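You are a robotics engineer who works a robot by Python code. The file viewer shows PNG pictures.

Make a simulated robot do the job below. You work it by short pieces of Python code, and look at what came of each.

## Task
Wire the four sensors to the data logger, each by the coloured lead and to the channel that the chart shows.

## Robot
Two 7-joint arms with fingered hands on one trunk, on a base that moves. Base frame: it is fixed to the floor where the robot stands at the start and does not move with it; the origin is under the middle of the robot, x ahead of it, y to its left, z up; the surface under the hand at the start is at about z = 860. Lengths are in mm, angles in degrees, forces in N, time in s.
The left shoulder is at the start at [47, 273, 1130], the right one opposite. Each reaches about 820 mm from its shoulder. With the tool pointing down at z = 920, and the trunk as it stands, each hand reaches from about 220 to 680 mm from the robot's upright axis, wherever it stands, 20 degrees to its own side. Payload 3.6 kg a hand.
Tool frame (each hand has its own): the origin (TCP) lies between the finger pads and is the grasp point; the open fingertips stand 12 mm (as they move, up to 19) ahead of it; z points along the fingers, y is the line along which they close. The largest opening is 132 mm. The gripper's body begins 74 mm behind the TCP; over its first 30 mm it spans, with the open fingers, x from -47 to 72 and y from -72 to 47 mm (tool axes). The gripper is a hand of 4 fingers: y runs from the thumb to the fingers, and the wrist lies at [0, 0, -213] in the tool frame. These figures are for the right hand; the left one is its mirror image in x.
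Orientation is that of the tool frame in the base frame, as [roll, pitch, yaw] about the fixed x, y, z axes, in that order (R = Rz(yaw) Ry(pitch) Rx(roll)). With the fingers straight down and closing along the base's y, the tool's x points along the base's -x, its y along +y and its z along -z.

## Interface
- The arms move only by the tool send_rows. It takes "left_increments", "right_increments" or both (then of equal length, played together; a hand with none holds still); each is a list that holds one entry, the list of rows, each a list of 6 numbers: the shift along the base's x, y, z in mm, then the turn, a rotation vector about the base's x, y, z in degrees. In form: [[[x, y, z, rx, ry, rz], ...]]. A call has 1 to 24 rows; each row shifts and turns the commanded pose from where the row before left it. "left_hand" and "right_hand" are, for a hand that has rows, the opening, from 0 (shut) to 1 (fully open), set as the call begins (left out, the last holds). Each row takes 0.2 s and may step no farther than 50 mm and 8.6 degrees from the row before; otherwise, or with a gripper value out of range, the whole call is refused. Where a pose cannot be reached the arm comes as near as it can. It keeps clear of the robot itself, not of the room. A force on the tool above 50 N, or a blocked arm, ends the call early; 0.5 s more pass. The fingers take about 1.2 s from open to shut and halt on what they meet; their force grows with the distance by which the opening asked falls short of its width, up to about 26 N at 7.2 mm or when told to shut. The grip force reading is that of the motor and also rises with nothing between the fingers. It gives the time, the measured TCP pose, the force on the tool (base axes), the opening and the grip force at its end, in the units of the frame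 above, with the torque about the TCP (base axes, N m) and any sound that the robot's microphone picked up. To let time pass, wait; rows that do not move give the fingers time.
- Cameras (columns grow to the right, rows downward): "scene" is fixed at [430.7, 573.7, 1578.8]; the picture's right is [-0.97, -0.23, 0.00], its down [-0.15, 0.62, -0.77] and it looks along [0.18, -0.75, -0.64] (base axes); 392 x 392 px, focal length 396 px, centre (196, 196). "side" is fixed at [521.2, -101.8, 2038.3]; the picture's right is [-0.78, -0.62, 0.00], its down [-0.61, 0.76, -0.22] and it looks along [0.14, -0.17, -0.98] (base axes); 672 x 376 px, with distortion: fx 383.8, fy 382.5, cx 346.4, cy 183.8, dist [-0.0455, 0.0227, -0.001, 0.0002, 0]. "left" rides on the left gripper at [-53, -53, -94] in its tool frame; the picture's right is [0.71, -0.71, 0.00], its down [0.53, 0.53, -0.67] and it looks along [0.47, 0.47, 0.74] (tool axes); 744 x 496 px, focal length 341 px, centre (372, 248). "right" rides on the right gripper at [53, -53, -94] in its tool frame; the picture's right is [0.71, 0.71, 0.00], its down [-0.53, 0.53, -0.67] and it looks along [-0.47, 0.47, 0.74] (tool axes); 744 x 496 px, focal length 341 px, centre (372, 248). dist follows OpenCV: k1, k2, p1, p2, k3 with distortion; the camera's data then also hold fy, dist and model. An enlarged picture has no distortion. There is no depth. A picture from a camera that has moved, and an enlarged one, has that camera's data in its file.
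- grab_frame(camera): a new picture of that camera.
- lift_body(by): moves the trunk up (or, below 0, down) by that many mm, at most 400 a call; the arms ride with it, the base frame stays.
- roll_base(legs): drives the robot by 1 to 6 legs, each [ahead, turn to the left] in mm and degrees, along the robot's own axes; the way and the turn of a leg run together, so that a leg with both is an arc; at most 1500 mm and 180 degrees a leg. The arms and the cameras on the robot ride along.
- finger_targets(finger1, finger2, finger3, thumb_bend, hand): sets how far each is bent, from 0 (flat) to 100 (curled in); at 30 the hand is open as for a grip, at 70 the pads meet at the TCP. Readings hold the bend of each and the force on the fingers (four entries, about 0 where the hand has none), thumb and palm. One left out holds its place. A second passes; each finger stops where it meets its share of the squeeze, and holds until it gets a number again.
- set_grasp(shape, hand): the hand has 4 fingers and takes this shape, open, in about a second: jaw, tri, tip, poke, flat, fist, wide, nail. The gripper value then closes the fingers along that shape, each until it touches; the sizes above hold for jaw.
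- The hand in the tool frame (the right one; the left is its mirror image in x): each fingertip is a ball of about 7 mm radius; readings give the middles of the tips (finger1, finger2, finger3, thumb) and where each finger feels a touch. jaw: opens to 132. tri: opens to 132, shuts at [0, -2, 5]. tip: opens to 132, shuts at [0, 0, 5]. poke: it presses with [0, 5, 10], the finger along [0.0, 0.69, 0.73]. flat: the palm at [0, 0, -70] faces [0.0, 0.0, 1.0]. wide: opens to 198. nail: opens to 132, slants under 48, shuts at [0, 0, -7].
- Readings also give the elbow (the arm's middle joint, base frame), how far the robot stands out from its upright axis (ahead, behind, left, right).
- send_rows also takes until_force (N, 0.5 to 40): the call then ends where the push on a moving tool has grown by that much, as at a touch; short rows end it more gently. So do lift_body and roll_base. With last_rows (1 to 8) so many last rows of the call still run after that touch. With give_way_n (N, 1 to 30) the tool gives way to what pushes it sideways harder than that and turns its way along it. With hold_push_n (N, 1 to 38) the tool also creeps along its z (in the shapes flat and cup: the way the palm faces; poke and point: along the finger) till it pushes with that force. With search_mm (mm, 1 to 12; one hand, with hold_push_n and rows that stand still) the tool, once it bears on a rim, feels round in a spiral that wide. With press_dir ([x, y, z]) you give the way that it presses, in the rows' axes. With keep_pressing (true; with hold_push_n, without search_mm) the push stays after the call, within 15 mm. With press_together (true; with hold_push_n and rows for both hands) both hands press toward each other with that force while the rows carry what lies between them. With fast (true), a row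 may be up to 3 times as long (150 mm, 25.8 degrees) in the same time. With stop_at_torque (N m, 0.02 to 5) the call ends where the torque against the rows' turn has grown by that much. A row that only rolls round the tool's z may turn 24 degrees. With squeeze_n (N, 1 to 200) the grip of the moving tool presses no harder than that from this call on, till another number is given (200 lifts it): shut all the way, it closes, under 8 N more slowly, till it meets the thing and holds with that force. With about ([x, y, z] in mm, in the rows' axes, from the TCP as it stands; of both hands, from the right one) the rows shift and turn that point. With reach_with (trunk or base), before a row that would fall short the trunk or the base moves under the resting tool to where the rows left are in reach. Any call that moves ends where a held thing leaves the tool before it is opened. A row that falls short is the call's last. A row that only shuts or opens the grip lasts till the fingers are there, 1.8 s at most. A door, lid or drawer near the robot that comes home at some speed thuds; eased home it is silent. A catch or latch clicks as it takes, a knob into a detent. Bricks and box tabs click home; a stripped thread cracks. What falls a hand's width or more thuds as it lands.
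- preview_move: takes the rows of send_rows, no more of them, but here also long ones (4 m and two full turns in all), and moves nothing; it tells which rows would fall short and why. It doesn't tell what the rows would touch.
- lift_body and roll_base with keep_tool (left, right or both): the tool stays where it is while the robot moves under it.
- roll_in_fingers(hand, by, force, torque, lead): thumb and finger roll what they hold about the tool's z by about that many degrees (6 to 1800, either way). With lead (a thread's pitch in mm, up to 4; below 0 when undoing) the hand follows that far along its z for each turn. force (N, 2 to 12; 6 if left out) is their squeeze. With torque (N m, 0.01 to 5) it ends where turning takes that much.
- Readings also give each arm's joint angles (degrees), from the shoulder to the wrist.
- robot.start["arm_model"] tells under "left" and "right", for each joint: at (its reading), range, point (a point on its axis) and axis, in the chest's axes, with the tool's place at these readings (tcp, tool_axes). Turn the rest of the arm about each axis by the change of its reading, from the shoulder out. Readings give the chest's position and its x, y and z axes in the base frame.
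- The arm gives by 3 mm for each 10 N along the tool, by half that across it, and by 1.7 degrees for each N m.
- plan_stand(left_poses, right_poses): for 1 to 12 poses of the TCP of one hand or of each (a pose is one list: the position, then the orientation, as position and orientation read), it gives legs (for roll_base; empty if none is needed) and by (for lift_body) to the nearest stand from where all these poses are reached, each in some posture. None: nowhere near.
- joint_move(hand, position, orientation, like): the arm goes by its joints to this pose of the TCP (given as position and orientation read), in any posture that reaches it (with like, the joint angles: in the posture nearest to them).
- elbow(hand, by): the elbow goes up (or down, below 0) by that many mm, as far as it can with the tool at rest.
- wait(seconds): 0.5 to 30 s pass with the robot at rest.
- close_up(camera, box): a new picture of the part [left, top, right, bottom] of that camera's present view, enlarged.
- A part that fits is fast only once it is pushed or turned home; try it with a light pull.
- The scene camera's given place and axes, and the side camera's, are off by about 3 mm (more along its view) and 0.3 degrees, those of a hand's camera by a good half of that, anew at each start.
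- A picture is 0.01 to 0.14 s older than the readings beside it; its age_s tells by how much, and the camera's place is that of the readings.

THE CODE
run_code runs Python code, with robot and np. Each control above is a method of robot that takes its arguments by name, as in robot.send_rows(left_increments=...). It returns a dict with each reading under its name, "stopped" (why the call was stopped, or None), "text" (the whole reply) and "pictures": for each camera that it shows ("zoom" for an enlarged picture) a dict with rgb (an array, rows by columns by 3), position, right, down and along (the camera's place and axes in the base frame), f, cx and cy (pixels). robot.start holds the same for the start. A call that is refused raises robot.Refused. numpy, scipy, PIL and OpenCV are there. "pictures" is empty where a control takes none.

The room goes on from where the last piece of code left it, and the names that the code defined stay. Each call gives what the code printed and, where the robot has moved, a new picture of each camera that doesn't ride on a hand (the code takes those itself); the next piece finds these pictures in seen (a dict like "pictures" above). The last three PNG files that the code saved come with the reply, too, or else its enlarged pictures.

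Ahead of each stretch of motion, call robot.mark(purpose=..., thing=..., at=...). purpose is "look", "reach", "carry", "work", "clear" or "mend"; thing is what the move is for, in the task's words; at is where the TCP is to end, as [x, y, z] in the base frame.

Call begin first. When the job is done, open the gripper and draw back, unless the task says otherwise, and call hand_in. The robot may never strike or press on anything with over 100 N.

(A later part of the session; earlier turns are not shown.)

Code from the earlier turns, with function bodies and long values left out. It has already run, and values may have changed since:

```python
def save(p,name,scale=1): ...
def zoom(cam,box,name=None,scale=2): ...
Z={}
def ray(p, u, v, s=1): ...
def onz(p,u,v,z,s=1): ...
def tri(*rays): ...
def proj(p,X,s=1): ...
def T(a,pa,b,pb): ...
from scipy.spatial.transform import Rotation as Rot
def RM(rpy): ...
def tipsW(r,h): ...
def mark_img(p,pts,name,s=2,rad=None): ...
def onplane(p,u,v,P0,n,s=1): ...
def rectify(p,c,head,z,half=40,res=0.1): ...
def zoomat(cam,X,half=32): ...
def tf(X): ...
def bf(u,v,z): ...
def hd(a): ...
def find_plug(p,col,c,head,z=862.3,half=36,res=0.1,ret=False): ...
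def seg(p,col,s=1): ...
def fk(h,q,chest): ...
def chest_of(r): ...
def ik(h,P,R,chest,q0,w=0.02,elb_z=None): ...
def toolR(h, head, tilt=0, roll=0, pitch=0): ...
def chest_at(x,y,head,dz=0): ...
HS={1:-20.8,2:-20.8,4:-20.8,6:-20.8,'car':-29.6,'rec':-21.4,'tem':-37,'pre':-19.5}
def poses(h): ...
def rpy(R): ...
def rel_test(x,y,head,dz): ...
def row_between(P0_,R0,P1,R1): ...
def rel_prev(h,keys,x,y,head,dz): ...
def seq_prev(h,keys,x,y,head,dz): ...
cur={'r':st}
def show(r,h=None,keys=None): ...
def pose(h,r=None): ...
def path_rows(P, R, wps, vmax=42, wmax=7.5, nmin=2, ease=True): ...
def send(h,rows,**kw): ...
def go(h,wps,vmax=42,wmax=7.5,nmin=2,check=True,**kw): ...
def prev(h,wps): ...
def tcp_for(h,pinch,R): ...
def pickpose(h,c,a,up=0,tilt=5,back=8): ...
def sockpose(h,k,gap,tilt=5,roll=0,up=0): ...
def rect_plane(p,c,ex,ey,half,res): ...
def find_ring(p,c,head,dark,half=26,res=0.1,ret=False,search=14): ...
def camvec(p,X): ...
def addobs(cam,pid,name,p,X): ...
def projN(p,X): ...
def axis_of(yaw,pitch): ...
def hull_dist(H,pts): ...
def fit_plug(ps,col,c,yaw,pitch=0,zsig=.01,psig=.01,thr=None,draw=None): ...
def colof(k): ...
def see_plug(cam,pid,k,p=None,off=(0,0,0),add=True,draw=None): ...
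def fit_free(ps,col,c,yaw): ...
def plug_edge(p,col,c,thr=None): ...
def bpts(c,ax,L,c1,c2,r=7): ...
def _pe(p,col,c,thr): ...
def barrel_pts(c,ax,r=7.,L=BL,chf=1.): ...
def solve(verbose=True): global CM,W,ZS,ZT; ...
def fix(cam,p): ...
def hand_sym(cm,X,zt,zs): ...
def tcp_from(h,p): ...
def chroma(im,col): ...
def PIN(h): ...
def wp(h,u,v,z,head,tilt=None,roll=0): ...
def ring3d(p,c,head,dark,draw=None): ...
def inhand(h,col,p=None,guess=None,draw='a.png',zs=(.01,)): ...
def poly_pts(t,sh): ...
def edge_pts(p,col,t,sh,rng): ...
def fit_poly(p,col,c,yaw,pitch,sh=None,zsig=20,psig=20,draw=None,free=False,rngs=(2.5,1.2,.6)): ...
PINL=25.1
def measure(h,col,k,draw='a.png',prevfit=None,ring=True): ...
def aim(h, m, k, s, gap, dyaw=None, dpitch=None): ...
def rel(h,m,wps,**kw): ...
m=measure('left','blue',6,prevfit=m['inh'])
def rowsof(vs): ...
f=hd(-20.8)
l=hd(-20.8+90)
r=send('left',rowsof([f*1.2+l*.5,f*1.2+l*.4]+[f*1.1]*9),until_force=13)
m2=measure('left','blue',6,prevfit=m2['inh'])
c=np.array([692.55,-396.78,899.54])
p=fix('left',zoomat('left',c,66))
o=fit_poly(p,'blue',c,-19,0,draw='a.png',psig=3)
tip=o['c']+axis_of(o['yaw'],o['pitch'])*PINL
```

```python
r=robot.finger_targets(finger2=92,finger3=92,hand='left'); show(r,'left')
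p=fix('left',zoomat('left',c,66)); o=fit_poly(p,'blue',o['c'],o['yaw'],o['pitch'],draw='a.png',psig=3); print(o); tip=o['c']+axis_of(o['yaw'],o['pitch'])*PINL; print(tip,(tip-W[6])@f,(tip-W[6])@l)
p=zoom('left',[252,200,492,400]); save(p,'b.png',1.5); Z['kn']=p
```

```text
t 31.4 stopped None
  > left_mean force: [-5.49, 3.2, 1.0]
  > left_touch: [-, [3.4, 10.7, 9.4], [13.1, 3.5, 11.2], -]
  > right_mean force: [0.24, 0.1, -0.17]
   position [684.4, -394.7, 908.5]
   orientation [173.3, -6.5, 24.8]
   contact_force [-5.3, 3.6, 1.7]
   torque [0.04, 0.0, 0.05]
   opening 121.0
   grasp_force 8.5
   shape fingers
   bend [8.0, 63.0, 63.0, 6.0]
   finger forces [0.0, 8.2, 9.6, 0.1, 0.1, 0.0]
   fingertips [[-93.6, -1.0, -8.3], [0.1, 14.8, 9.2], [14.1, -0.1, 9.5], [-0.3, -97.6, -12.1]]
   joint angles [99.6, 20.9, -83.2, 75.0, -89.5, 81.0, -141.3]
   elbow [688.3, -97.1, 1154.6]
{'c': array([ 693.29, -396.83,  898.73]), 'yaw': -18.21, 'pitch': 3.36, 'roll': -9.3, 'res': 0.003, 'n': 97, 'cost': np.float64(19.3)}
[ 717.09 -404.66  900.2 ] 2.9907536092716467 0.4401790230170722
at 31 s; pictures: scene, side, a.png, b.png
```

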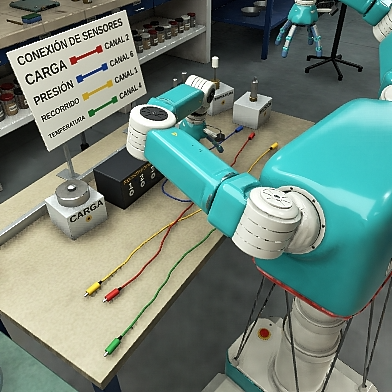

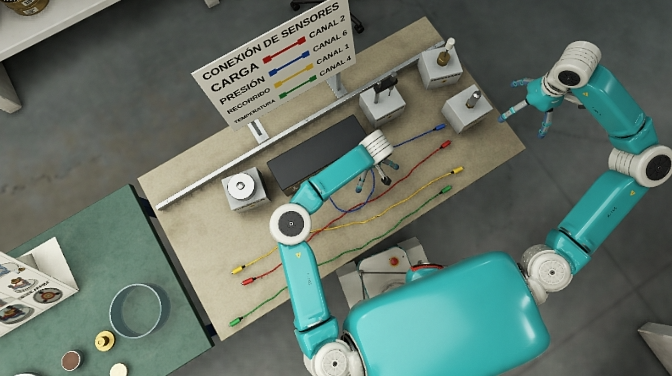

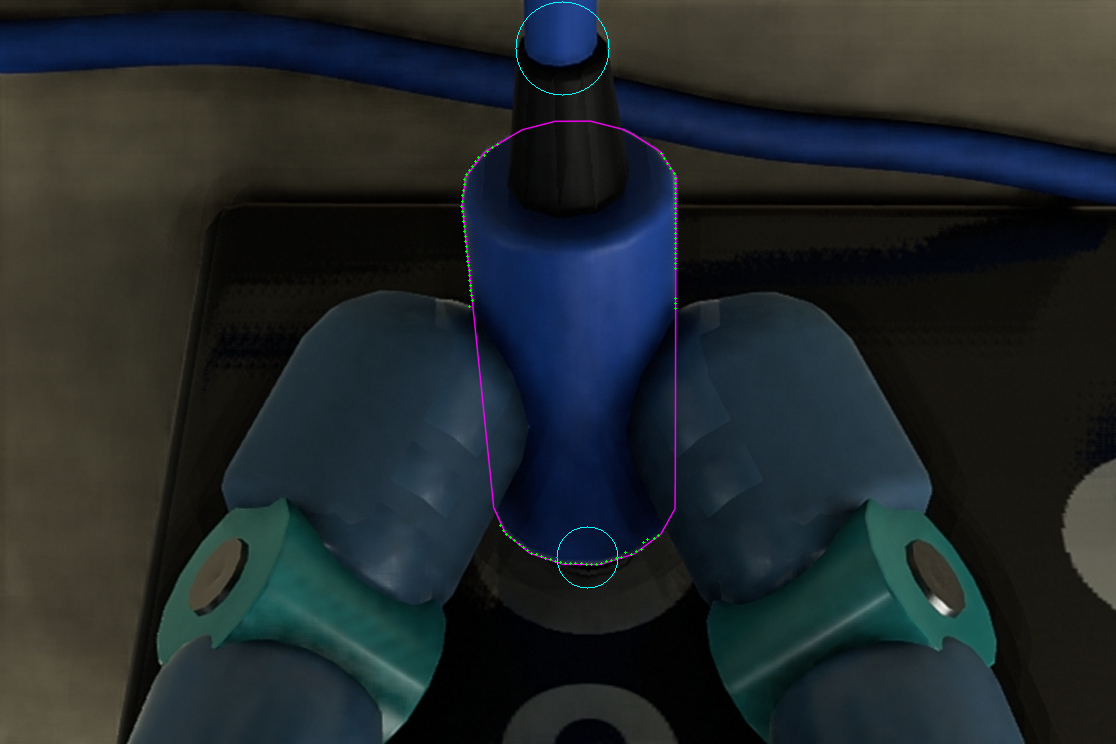

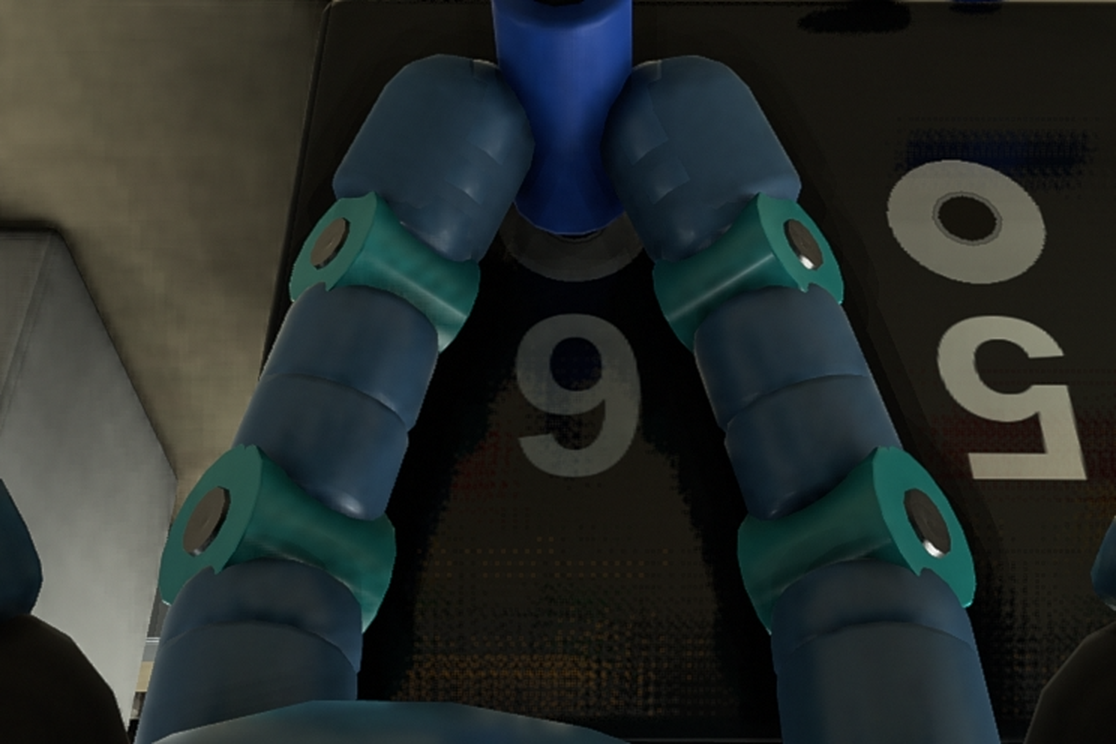

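```python
pk=fix('left',Z['kn']); P,R=tcp_from('left',Z['kn'])
J={}
for n,uv,ax,off in [('f2 dist',(330,242),0,-8),('f2 mid',(206,520),0,-9.3),('f3 dist',(803,244),1,-8),('f3 mid',(926,522),1,-9.3)]:
    X=onplane(pk,*uv,P+R[:,ax]*off,R[:,ax],1.5); J[n]=X-R[:,ax]*off; print(n,(X-P)@R,'to face',(W[6]-J[n])@f,'z',J[n][2])
print('tips to face',(W[6]-tipsW(cur['r'],'left'))@f, tipsW(cur['r'],'left')[:,2])
print(P,np.array(rpy(R)))
```

```text
f2 dist [-8.   24.6  -6.33] to face 16.51315698810323 z 919.1550549490763
f2 mid [ -9.3   33.69 -33.76] to face 14.590654555495407 z 947.3098115081104
f3 dist [24.05 -8.   -6.87] to face 17.061511234857665 z 919.427446744574
f3 mid [ 32.62  -9.3  -34.33] to face 15.538587831847634 z 947.467232608007
tips to face [ 98.22  19.19  19.84 101.63] [905.98 901.15 900.71 909.09]
[ 683.36 -392.99  910.  ] [173.15  -6.32  24.74]
at 31 s; pictures: none, as the robot has not moved
```

```python
r=robot.finger_targets(finger1=72,thumb_bend=72,hand='left'); show(r,'left')
def look6(o,draw='a.png',k=6,h='left',col='blue',half=66):
    p=fix(h,zoomat(h,o['c'],half)); o=fit_poly(p,col,o['c'],o['yaw'],o['pitch'],draw=draw,psig=3); tip=o['c']+axis_of(o['yaw'],o['pitch'])*PINL
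    print(o,'depth %.2f left %.2f up %.2f'%((tip-W[k])@hd(HS[k]),(tip-W[k])@hd(HS[k]+90),(tip-W[k])[2])); return o
p=robot.grab_frame(camera='left')['pictures']['left']; save(p,'b.png',1.5)
save(zoomat('left',o['c'],66),'a.png',1.5)
```

```text
t 32.7 stopped None
  > left_mean force: [-5.2, 3.64, 1.32]
  > left_touch: [-, [3.0, 11.0, 10.2], [12.3, 2.5, 10.0], -]
  > right_mean force: [-0.07, 0.05, -0.02]
   position [684.5, -394.7, 908.6]
   orientation [173.3, -6.6, 24.8]
   contact_force [-5.8, 2.9, 0.6]
   torque [0.03, 0.02, 0.06]
   opening 30.2
   grasp_force 8.9
   shape fingers
   bend [47.0, 63.0, 63.0, 67.0]
   finger forces [0.0, 8.2, 9.7, 0.1, 0.0, 0.0]
   fingertips [[-42.5, 0.0, 9.6], [0.1, 14.8, 9.2], [14.1, -0.1, 9.5], [0.5, -15.7, 6.5]]
   joint angles [99.6, 20.9, -83.2, 75.0, -89.5, 81.0, -141.2]
   elbow [688.3, -97.1, 1154.6]
at 33 s; pictures: scene, side, b.png, a.png
```

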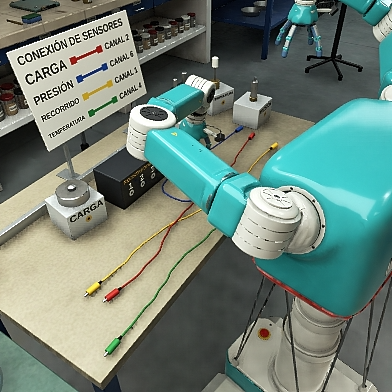

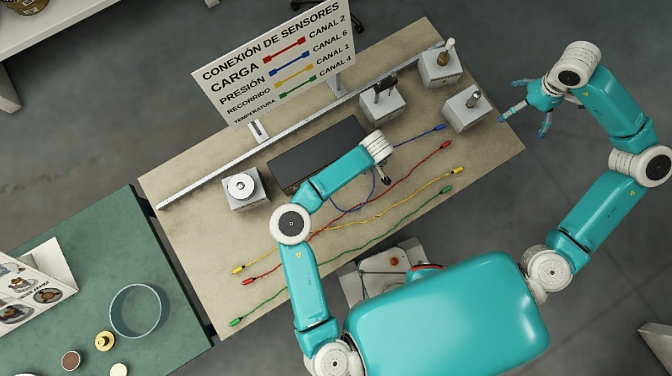

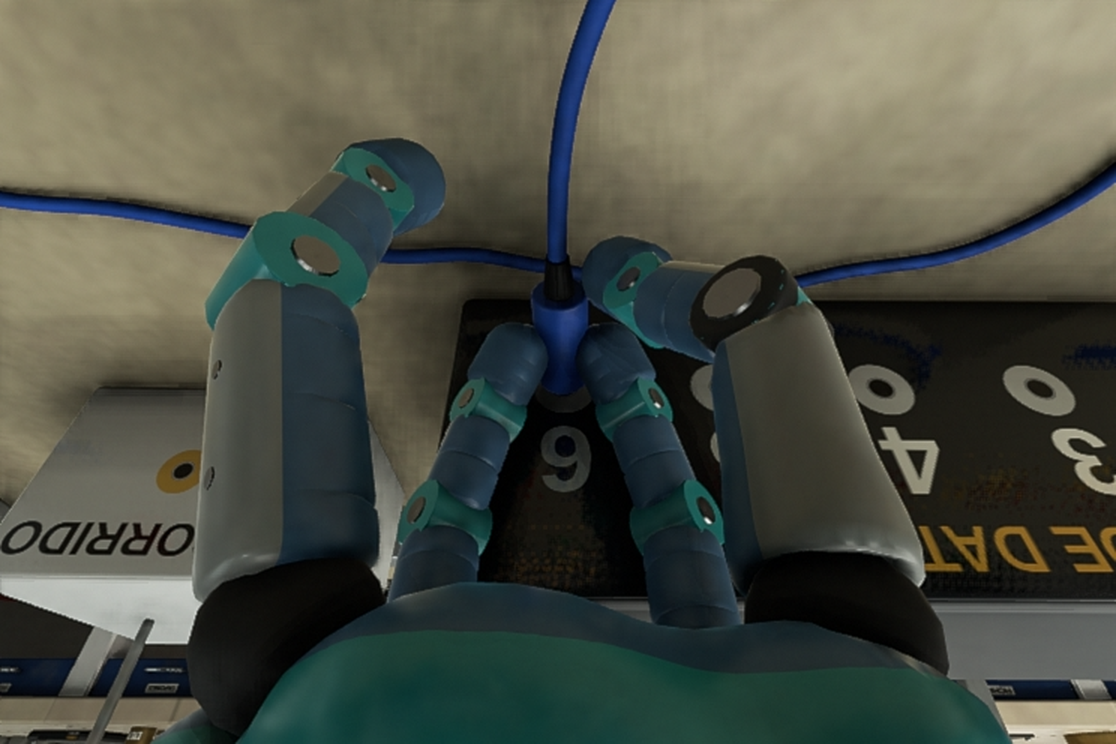

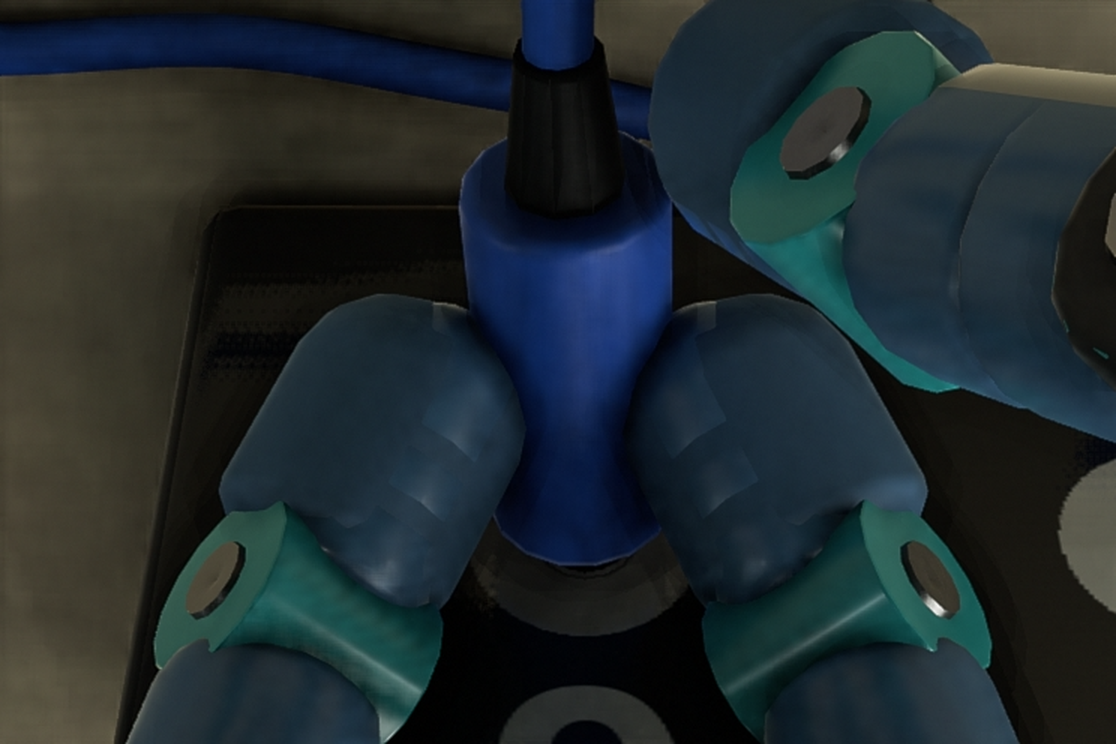

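```python
r=robot.wait(seconds=0.8); show(r,'left')
p=robot.grab_frame(camera='left')['pictures']['left']; save(p,'b.png',1.5)
save(zoomat('left',o['c'],66),'a.png',1.5)
```

```text
t 33.5 stopped None
  > left_mean force: [-5.89, 3.69, 2.46]
  > left_touch: [[-8.2, 0.7, 9.7], [2.5, 13.2, 10.0], [12.9, 4.3, 15.1], -]
  > right_mean force: [-0.33, -0.12, -0.16]
   position [684.4, -394.0, 910.6]
   orientation [173.2, -6.5, 24.8]
   contact_force [-4.2, 3.7, 3.4]
   torque [0.06, 0.04, 0.04]
   opening 7.6
   grasp_force 8.6
   shape fingers
   bend [67.0, 64.0, 64.0, 82.0]
   finger forces [0.8, 7.9, 8.2, 0.0, 0.0, 0.1]
   fingertips [[-11.8, 0.1, 6.1], [0.1, 14.8, 9.2], [12.7, 0.1, 9.4], [0.3, 13.0, -8.1]]
   joint angles [99.7, 20.9, -83.1, 75.0, -89.4, 81.1, -141.4]
   elbow [688.3, -97.1, 1154.6]
at 34 s; pictures: scene, side, b.png, a.png
```

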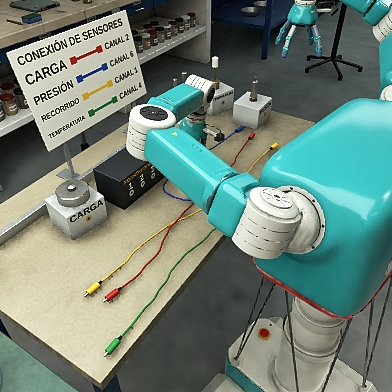

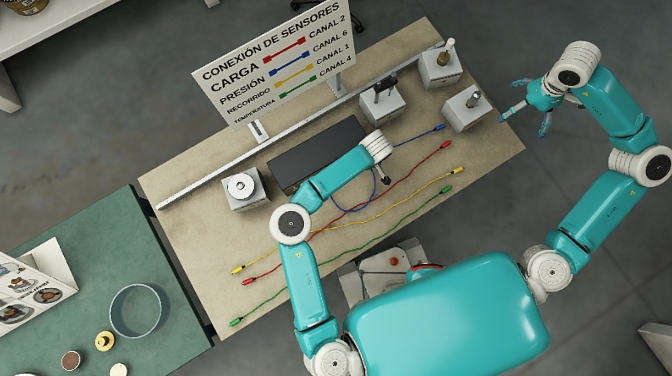

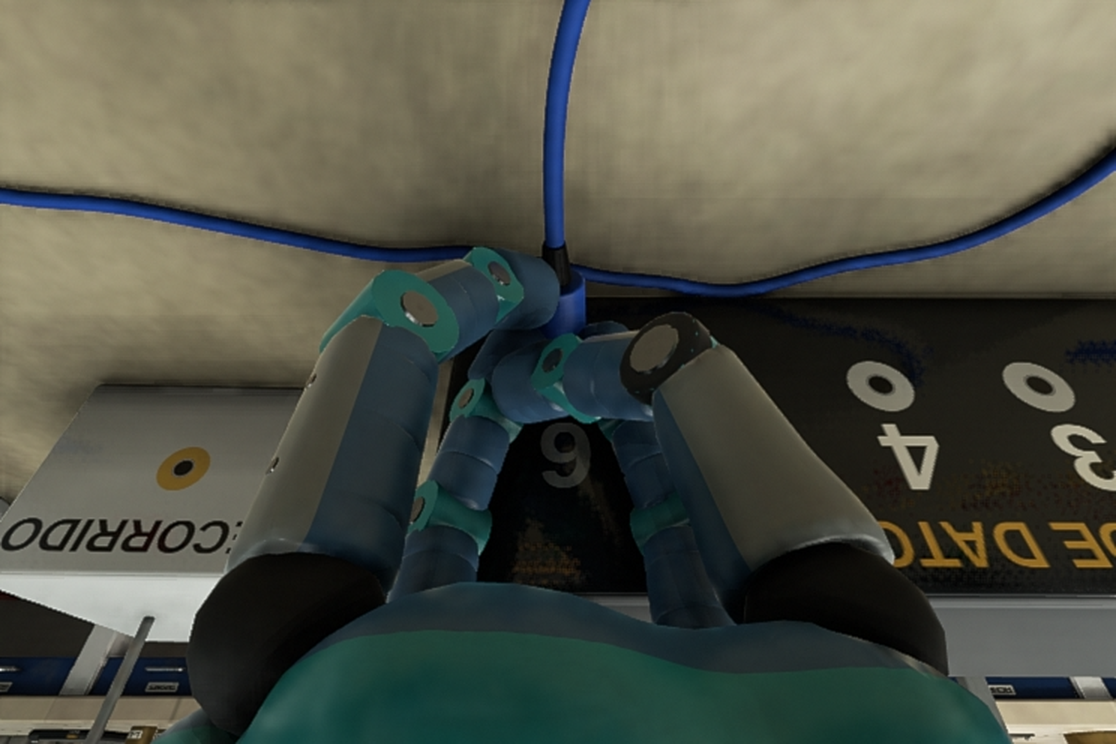

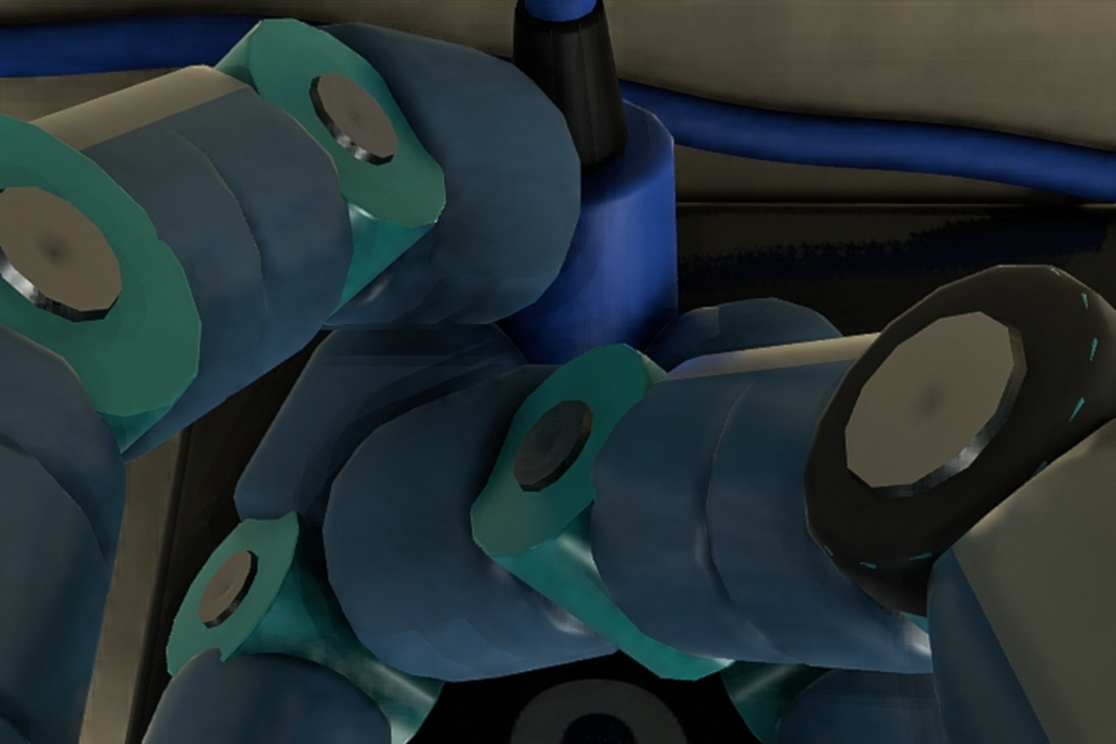

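```python
robot.mark(purpose='mend',thing='blue plug in channel 6',at=[float(x) for x in cur['r']['left_position']])
r=robot.finger_targets(finger1=8,thumb_bend=0,hand='left'); show(r,'left')
p=robot.grab_frame(camera='left')['pictures']['left']; save(p,'b.png',1.5)
o['pitch']=8; o['c']=o['c']+[0,0,-2.5]
o=look6(o)
```

```text
t 34.9 stopped None
  > left_mean force: [-4.09, 3.38, 2.77]
  > left_touch: [-, [4.3, 12.8, 13.5], [12.8, 4.2, 15.4], -]
  > right_mean force: [0.03, 0.08, 0.46]
   position [684.6, -393.8, 910.5]
   orientation [173.2, -6.6, 24.8]
   contact_force [-3.5, 3.4, 2.8]
   torque [0.06, 0.0, 0.04]
   opening 79.9
   grasp_force 8.4
   shape fingers
   bend [36.0, 64.0, 64.0, 35.0]
   finger forces [0.1, 7.5, 9.4, 0.0, 0.1, 0.0]
   fingertips [[-62.1, -0.1, 8.5], [0.1, 13.7, 7.8], [12.7, 0.1, 9.4], [-0.1, -72.1, 4.4]]
   joint angles [99.6, 20.9, -83.2, 75.0, -89.5, 81.1, -141.3]
   elbow [688.3, -97.1, 1154.6]
{'c': array([ 693.18, -396.11,  896.4 ]), 'yaw': -17.71, 'pitch': 7.85, 'roll': 11.6, 'res': 0.003, 'n': 95, 'cost': np.float64(14.5)} depth 2.43 left 1.28 up 0.24
at 35 s; pictures: scene, side, b.png, a.png
```

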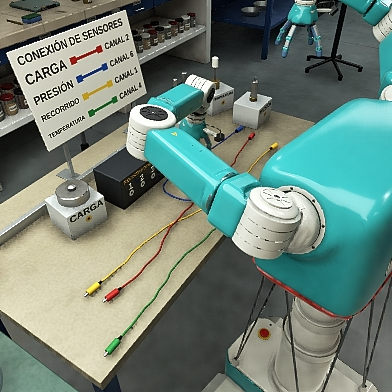

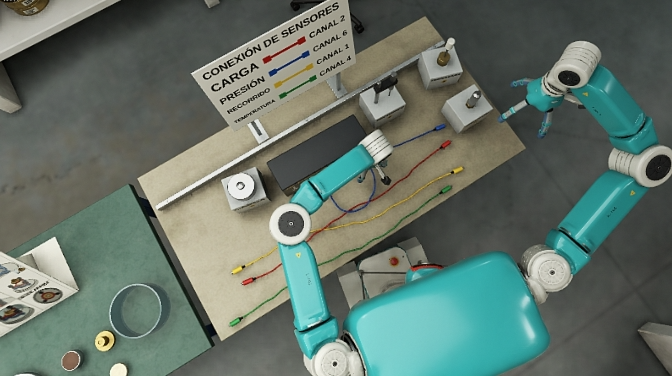

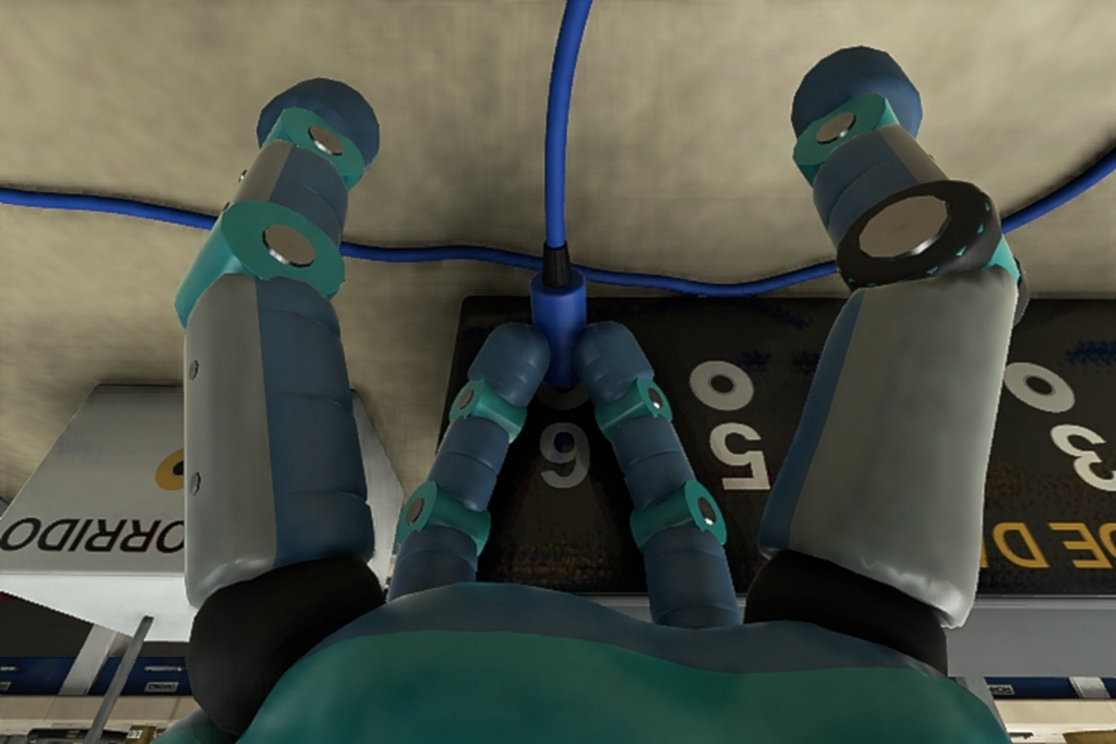

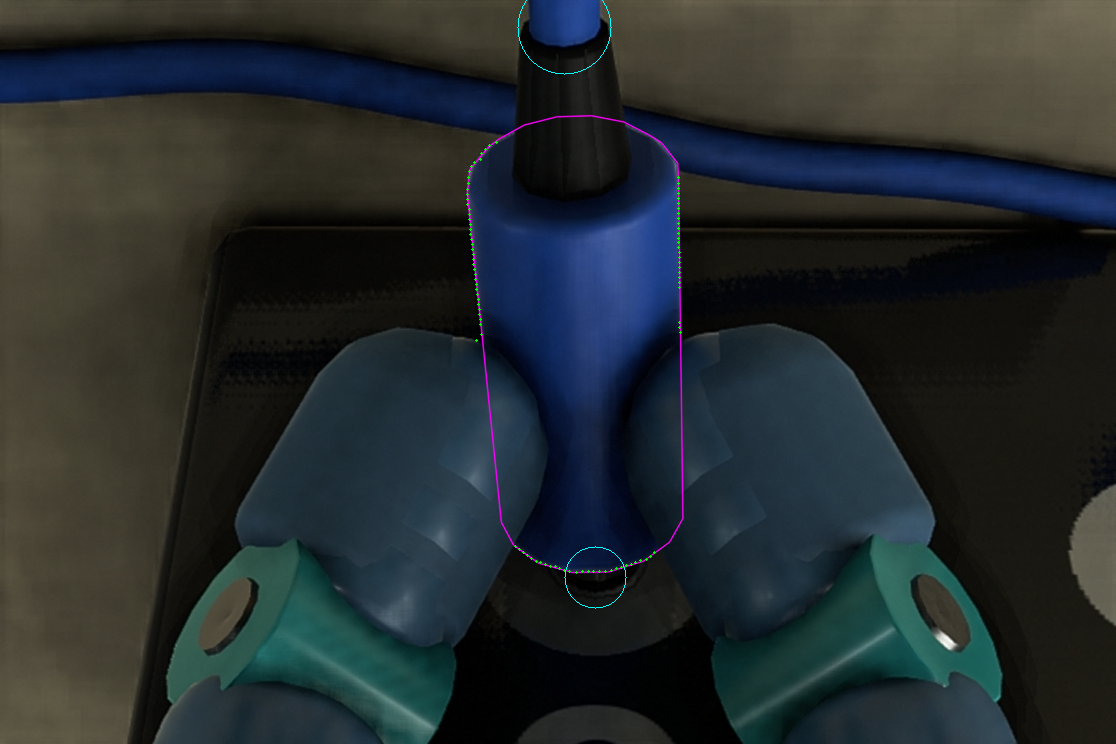

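```python
p=fix('right',zoomat('right',W[6]-f*15,42)); mark_img(p,[W[6],o['c']+axis_of(o['yaw'],o['pitch'])*15.65],'a.png',1.5)
save(robot.grab_frame(camera='left')['pictures']['left'],'b.png',1)
```

```text
at 35 s; pictures: a.png, b.png
```

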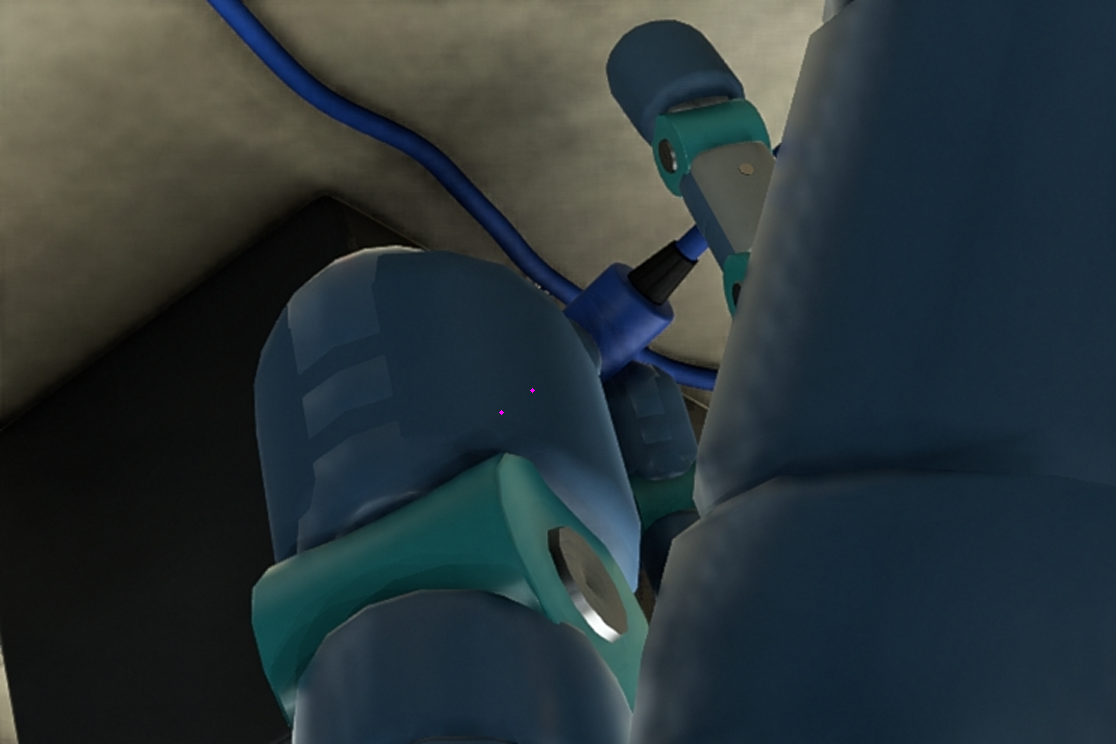

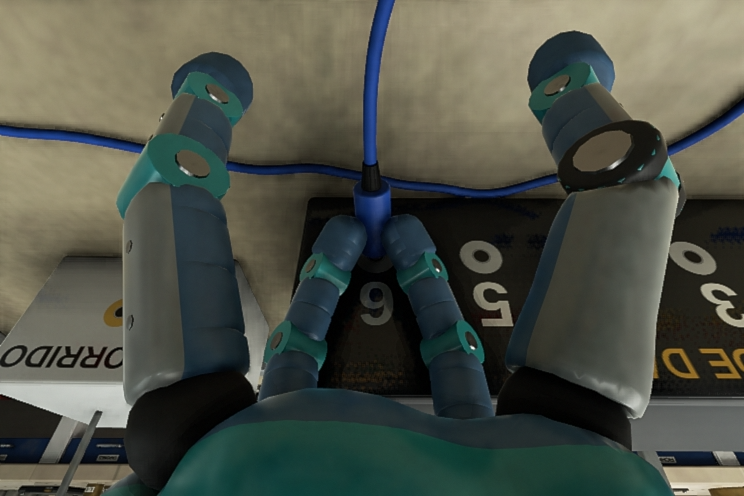

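```python
r=robot.finger_targets(finger2=59,finger3=59,hand='left'); show(r,'left')
o['pitch']=2; o['c']=o['c']+[0,0,2.5]; o['yaw']=-20
o=look6(o)
p=robot.grab_frame(camera='left')['pictures']['left']; save(p,'b.png',1.5)
```

```text
t 36.2 stopped None
  > left_mean force: [-6.83, 2.75, -0.23]
  > left_touch: [-, [6.1, 47.4, -30.6], [46.6, 6.4, -31.0], -]
  > right_mean force: [0.1, 0.2, -0.13]
   position [684.2, -395.7, 909.2]
   orientation [172.8, -6.9, 24.4]
   contact_force [-4.6, 0.5, 1.1]
   torque [-0.02, -0.19, -0.14]
   opening 123.1
   grasp_force 2.1
   shape fingers
   bend [8.0, 59.0, 60.0, 19.0]
   finger forces [0.0, 3.3, 0.5, 0.0, 0.1, 0.0]
   fingertips [[-92.5, 0.1, -7.0], [-0.7, 22.0, 10.1], [20.1, -0.1, 8.5], [-0.7, -101.4, -14.6]]
   joint angles [99.7, 20.8, -83.4, 75.4, -90.0, 80.7, -141.1]
   elbow [688.3, -97.1, 1154.6]
{'c': array([ 693.2 , -397.99,  897.96]), 'yaw': -17.7, 'pitch': 3.89, 'roll': 11.6, 'res': 0.004, 'n': 120, 'cost': np.float64(25.2)} depth 3.29 left -0.46 up 0.07
at 36 s; pictures: scene, side, a.png, b.png
```

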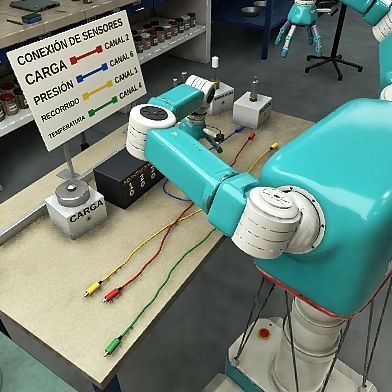

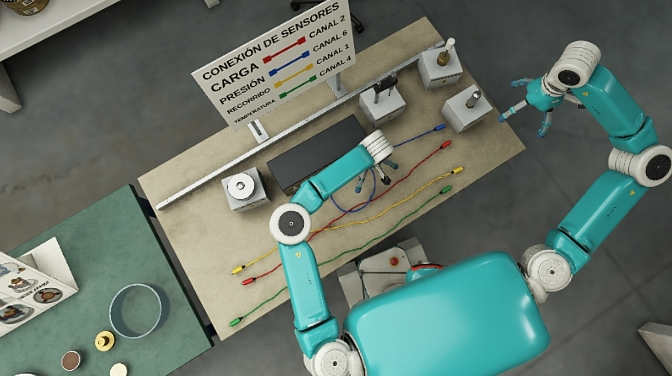

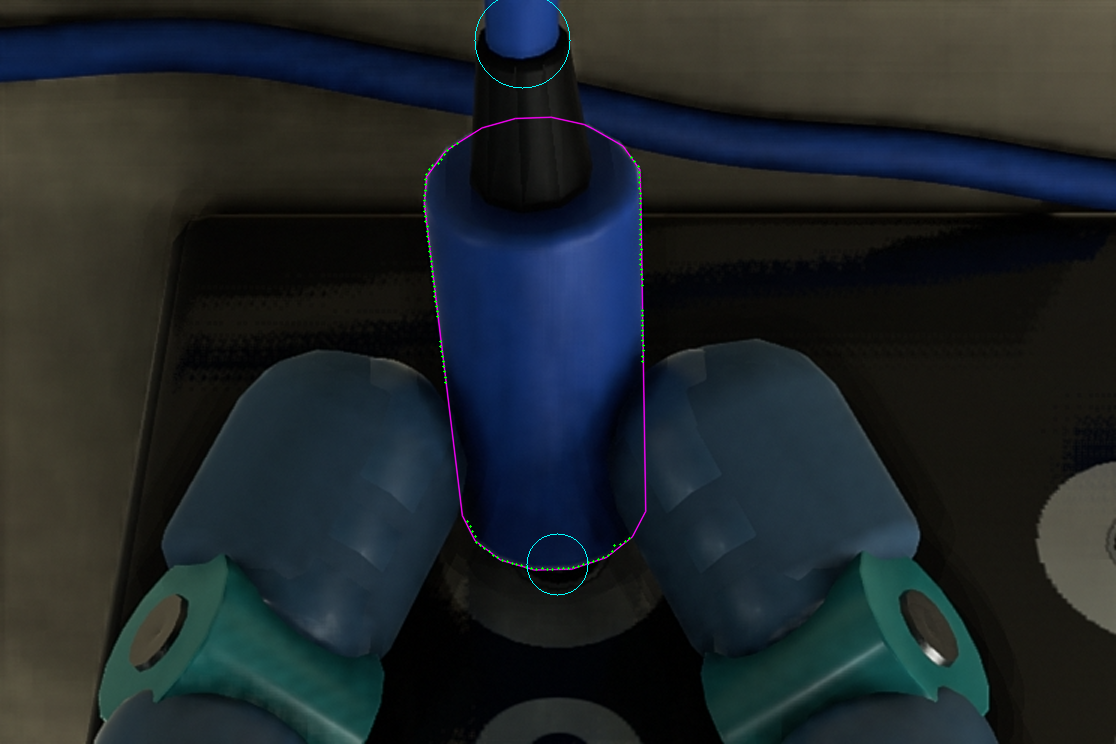

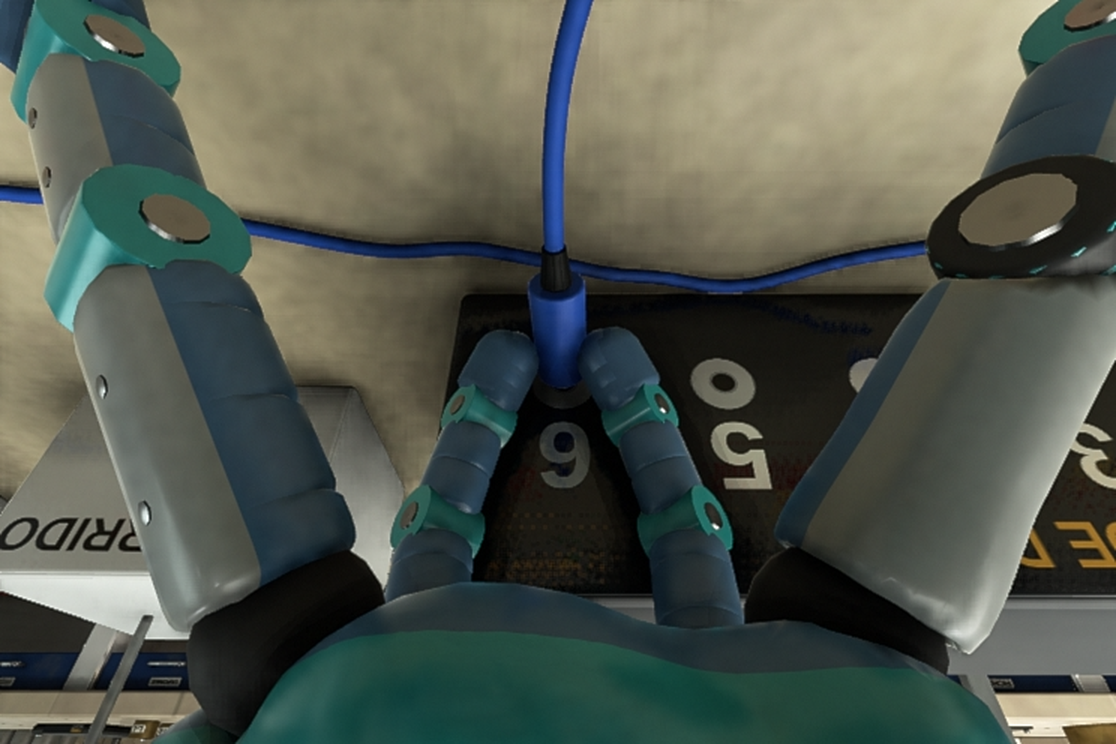

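```python
r=send('left',rowsof([-f*4+[0,0,-1],-f*4.5+[0,0,-1.5],-f*2.5+[0,0,-1.2]])); show(r,'left',['position','contact_force','fingertips','finger forces'])
o=look6(o,draw='b.png')
p=fix('right',zoomat('right',W[6]-f*15,42)); mark_img(p,[W[6]],'c.png',1)
r=robot.finger_targets(finger2=95,finger3=95,hand='left'); show(r,'left')
o=look6(o)
```

```text
t 37.6 stopped stopped in row 3 (left hand): the held thing left the tool; the commanded pose is now the measured one
  > left joints allow a turn about the tool's z of: [30.0, -310.0]
  > stopped in row 3 (left hand): the held thing left the tool; the commanded pose is now the measured one
   position [678.6, -392.4, 905.8]
   contact_force [0.1, -0.2, 0.5]
   fingertips [[-94.3, -0.4, -7.5], [0.0, 24.8, 6.0], [26.8, -0.6, 8.3], [-0.1, -101.0, -15.9]]
   finger forces [0.0, 0.1, 0.0, 0.0, 0.0, 0.0]
{'c': array([ 693.78, -397.37,  899.6 ]), 'yaw': -18.2, 'pitch': 4.06, 'roll': 11.3, 'res': 0.004, 'n': 180, 'cost': np.float64(40.7)} depth 3.62 left 0.11 up 1.79
t 38.5 stopped None
  > left_mean force: [0.49, 0.06, -0.25]
  > left_touch: [-, [4.2, 13.1, 9.9], [13.9, 4.3, 10.2], -]
  > right_mean force: [0.12, 0.16, -0.12]
   position [678.7, -392.4, 905.8]
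   orientation [173.1, -6.6, 24.8]
   contact_force [0.5, 0.6, -0.2]
   torque [0.02, 0.01, 0.03]
   opening 124.3
   grasp_force 10.8
   shape fingers
   bend [8.0, 66.0, 65.0, 15.0]
   finger forces [0.1, 10.6, 10.8, 0.0, 0.1, 0.0]
   fingertips [[-94.3, -0.4, -7.5], [0.1, 15.1, 2.9], [15.8, -0.3, 4.3], [-0.1, -101.0, -15.9]]
   joint angles [99.4, 21.2, -83.5, 77.0, -90.1, 80.6, -139.5]
   elbow [689.7, -94.7, 1153.0]
{'c': array([ 694.09, -396.48,  899.52]), 'yaw': -20.48, 'pitch': 4.04, 'roll': 11.2, 'res': 0.01, 'n': 100, 'cost': np.float64(15.7)} depth 3.62 left 0.06 up 1.70
at 39 s; pictures: scene, side, b.png, c.png, a.png
```

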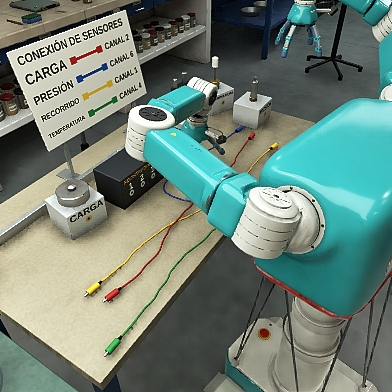

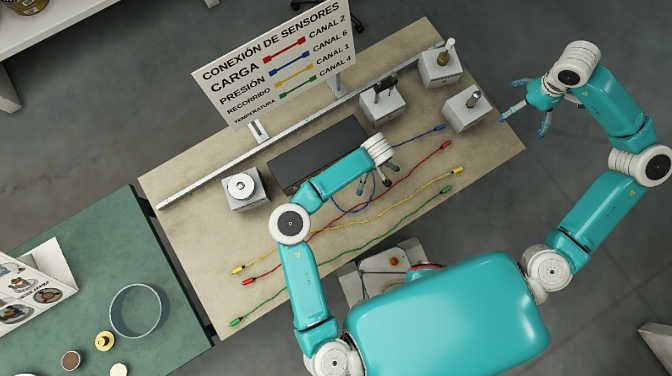

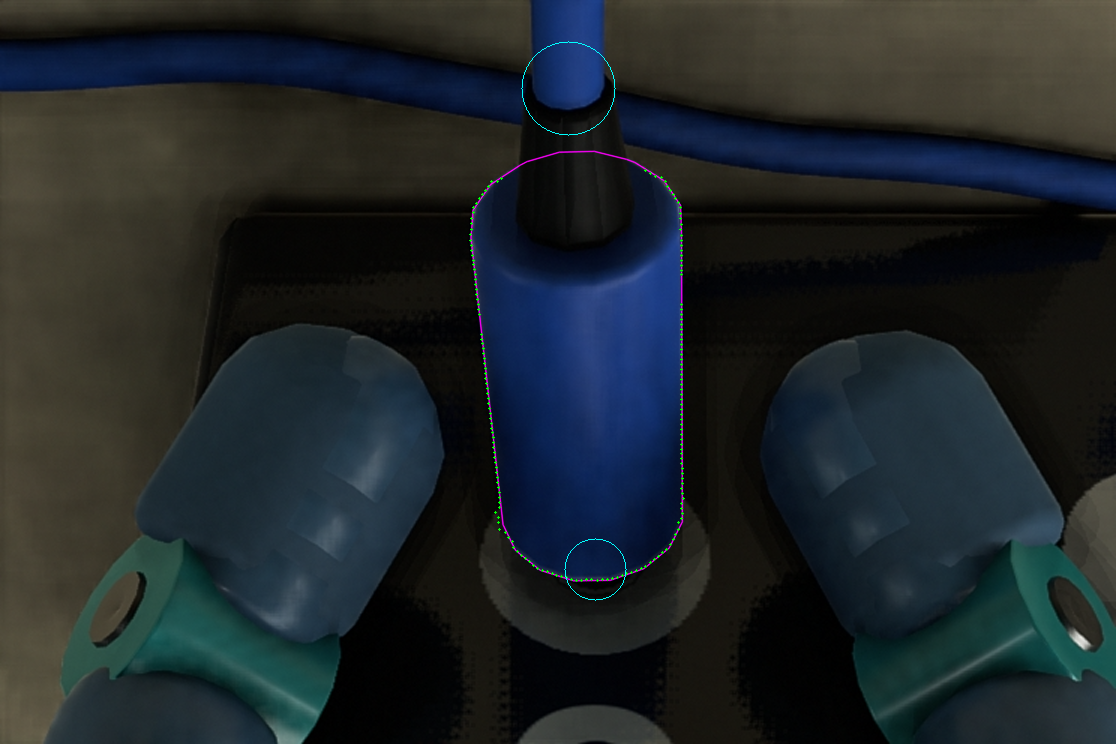

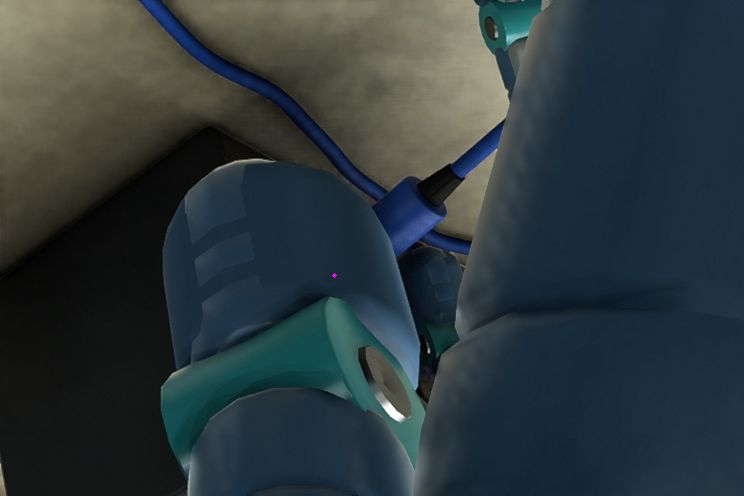

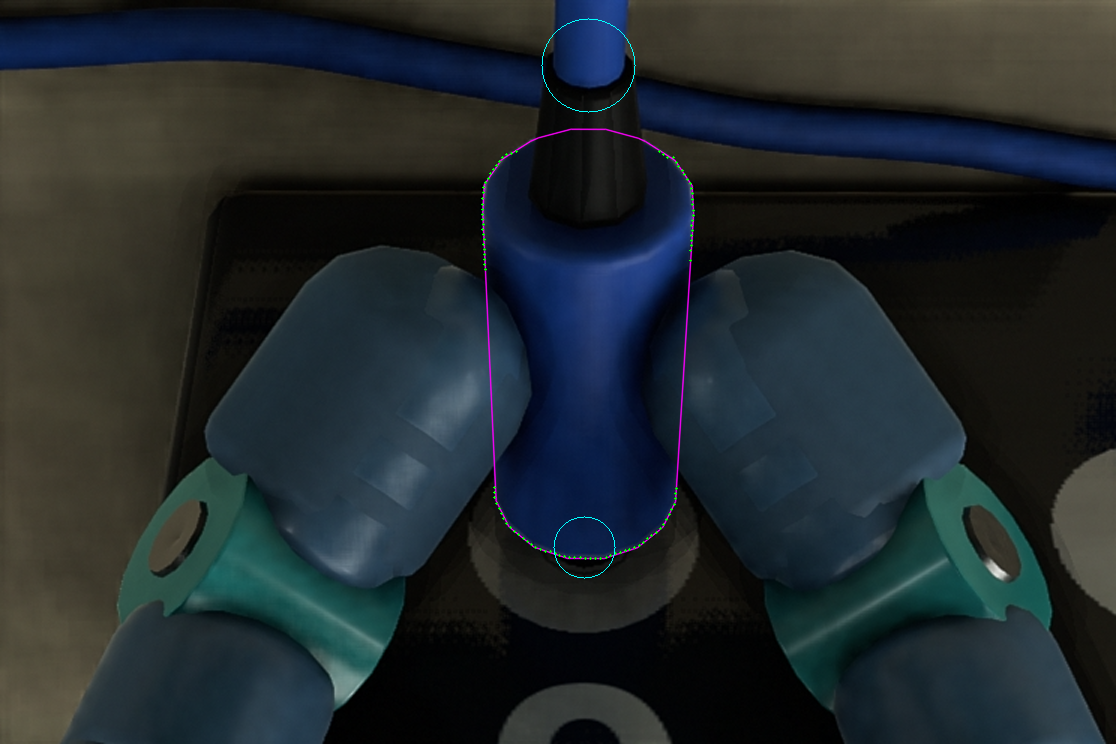

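```python
robot.mark(purpose='work',thing='blue plug into channel 6',at=[684,-394,905])
P,R=pose('left'); pin=P+R@np.array([8.8,8.8,10.])
D=Rot.from_rotvec(-l*np.radians(10)).as_matrix()
P1=pin+[0,0,1.6]+D@(P-pin); R1=D@R
rows=path_rows(P,R,[(P1,R1)],vmax=5,wmax=3.5,nmin=3)
r=send('left',rows); show(r,'left')
o=look6(o)
```

```text
t 39.5 stopped None
  > left_touch: [-, [3.7, 12.9, 10.1], [14.3, 3.8, 9.9], -]
  > left joints allow a turn about the tool's z of: [40.0, -320.0]
   position [676.0, -392.0, 905.0]
   orientation [165.7, -13.3, 26.3]
   contact_force [0.4, 0.9, -0.4]
   torque [-0.02, 0.02, 0.03]
   opening 124.3
   grasp_force 11.1
   shape fingers
   bend [8.0, 66.0, 65.0, 15.0]
   finger forces [0.1, 11.1, 11.4, 0.1, 0.0, 0.0]
   fingertips [[-94.3, -0.4, -7.5], [0.1, 15.1, 2.9], [15.8, -0.3, 4.3], [-0.1, -101.0, -15.9]]
   joint angles [101.4, 22.1, -87.0, 85.7, -99.2, 78.1, -129.1]
   elbow [692.8, -92.8, 1167.4]
{'c': array([ 692.79, -396.71,  897.73]), 'yaw': -19.63, 'pitch': 1.26, 'roll': 12.2, 'res': 0.002, 'n': 87, 'cost': np.float64(7.7)} depth 2.53 left -0.24 up -1.31
at 40 s; pictures: scene, side, a.png
```

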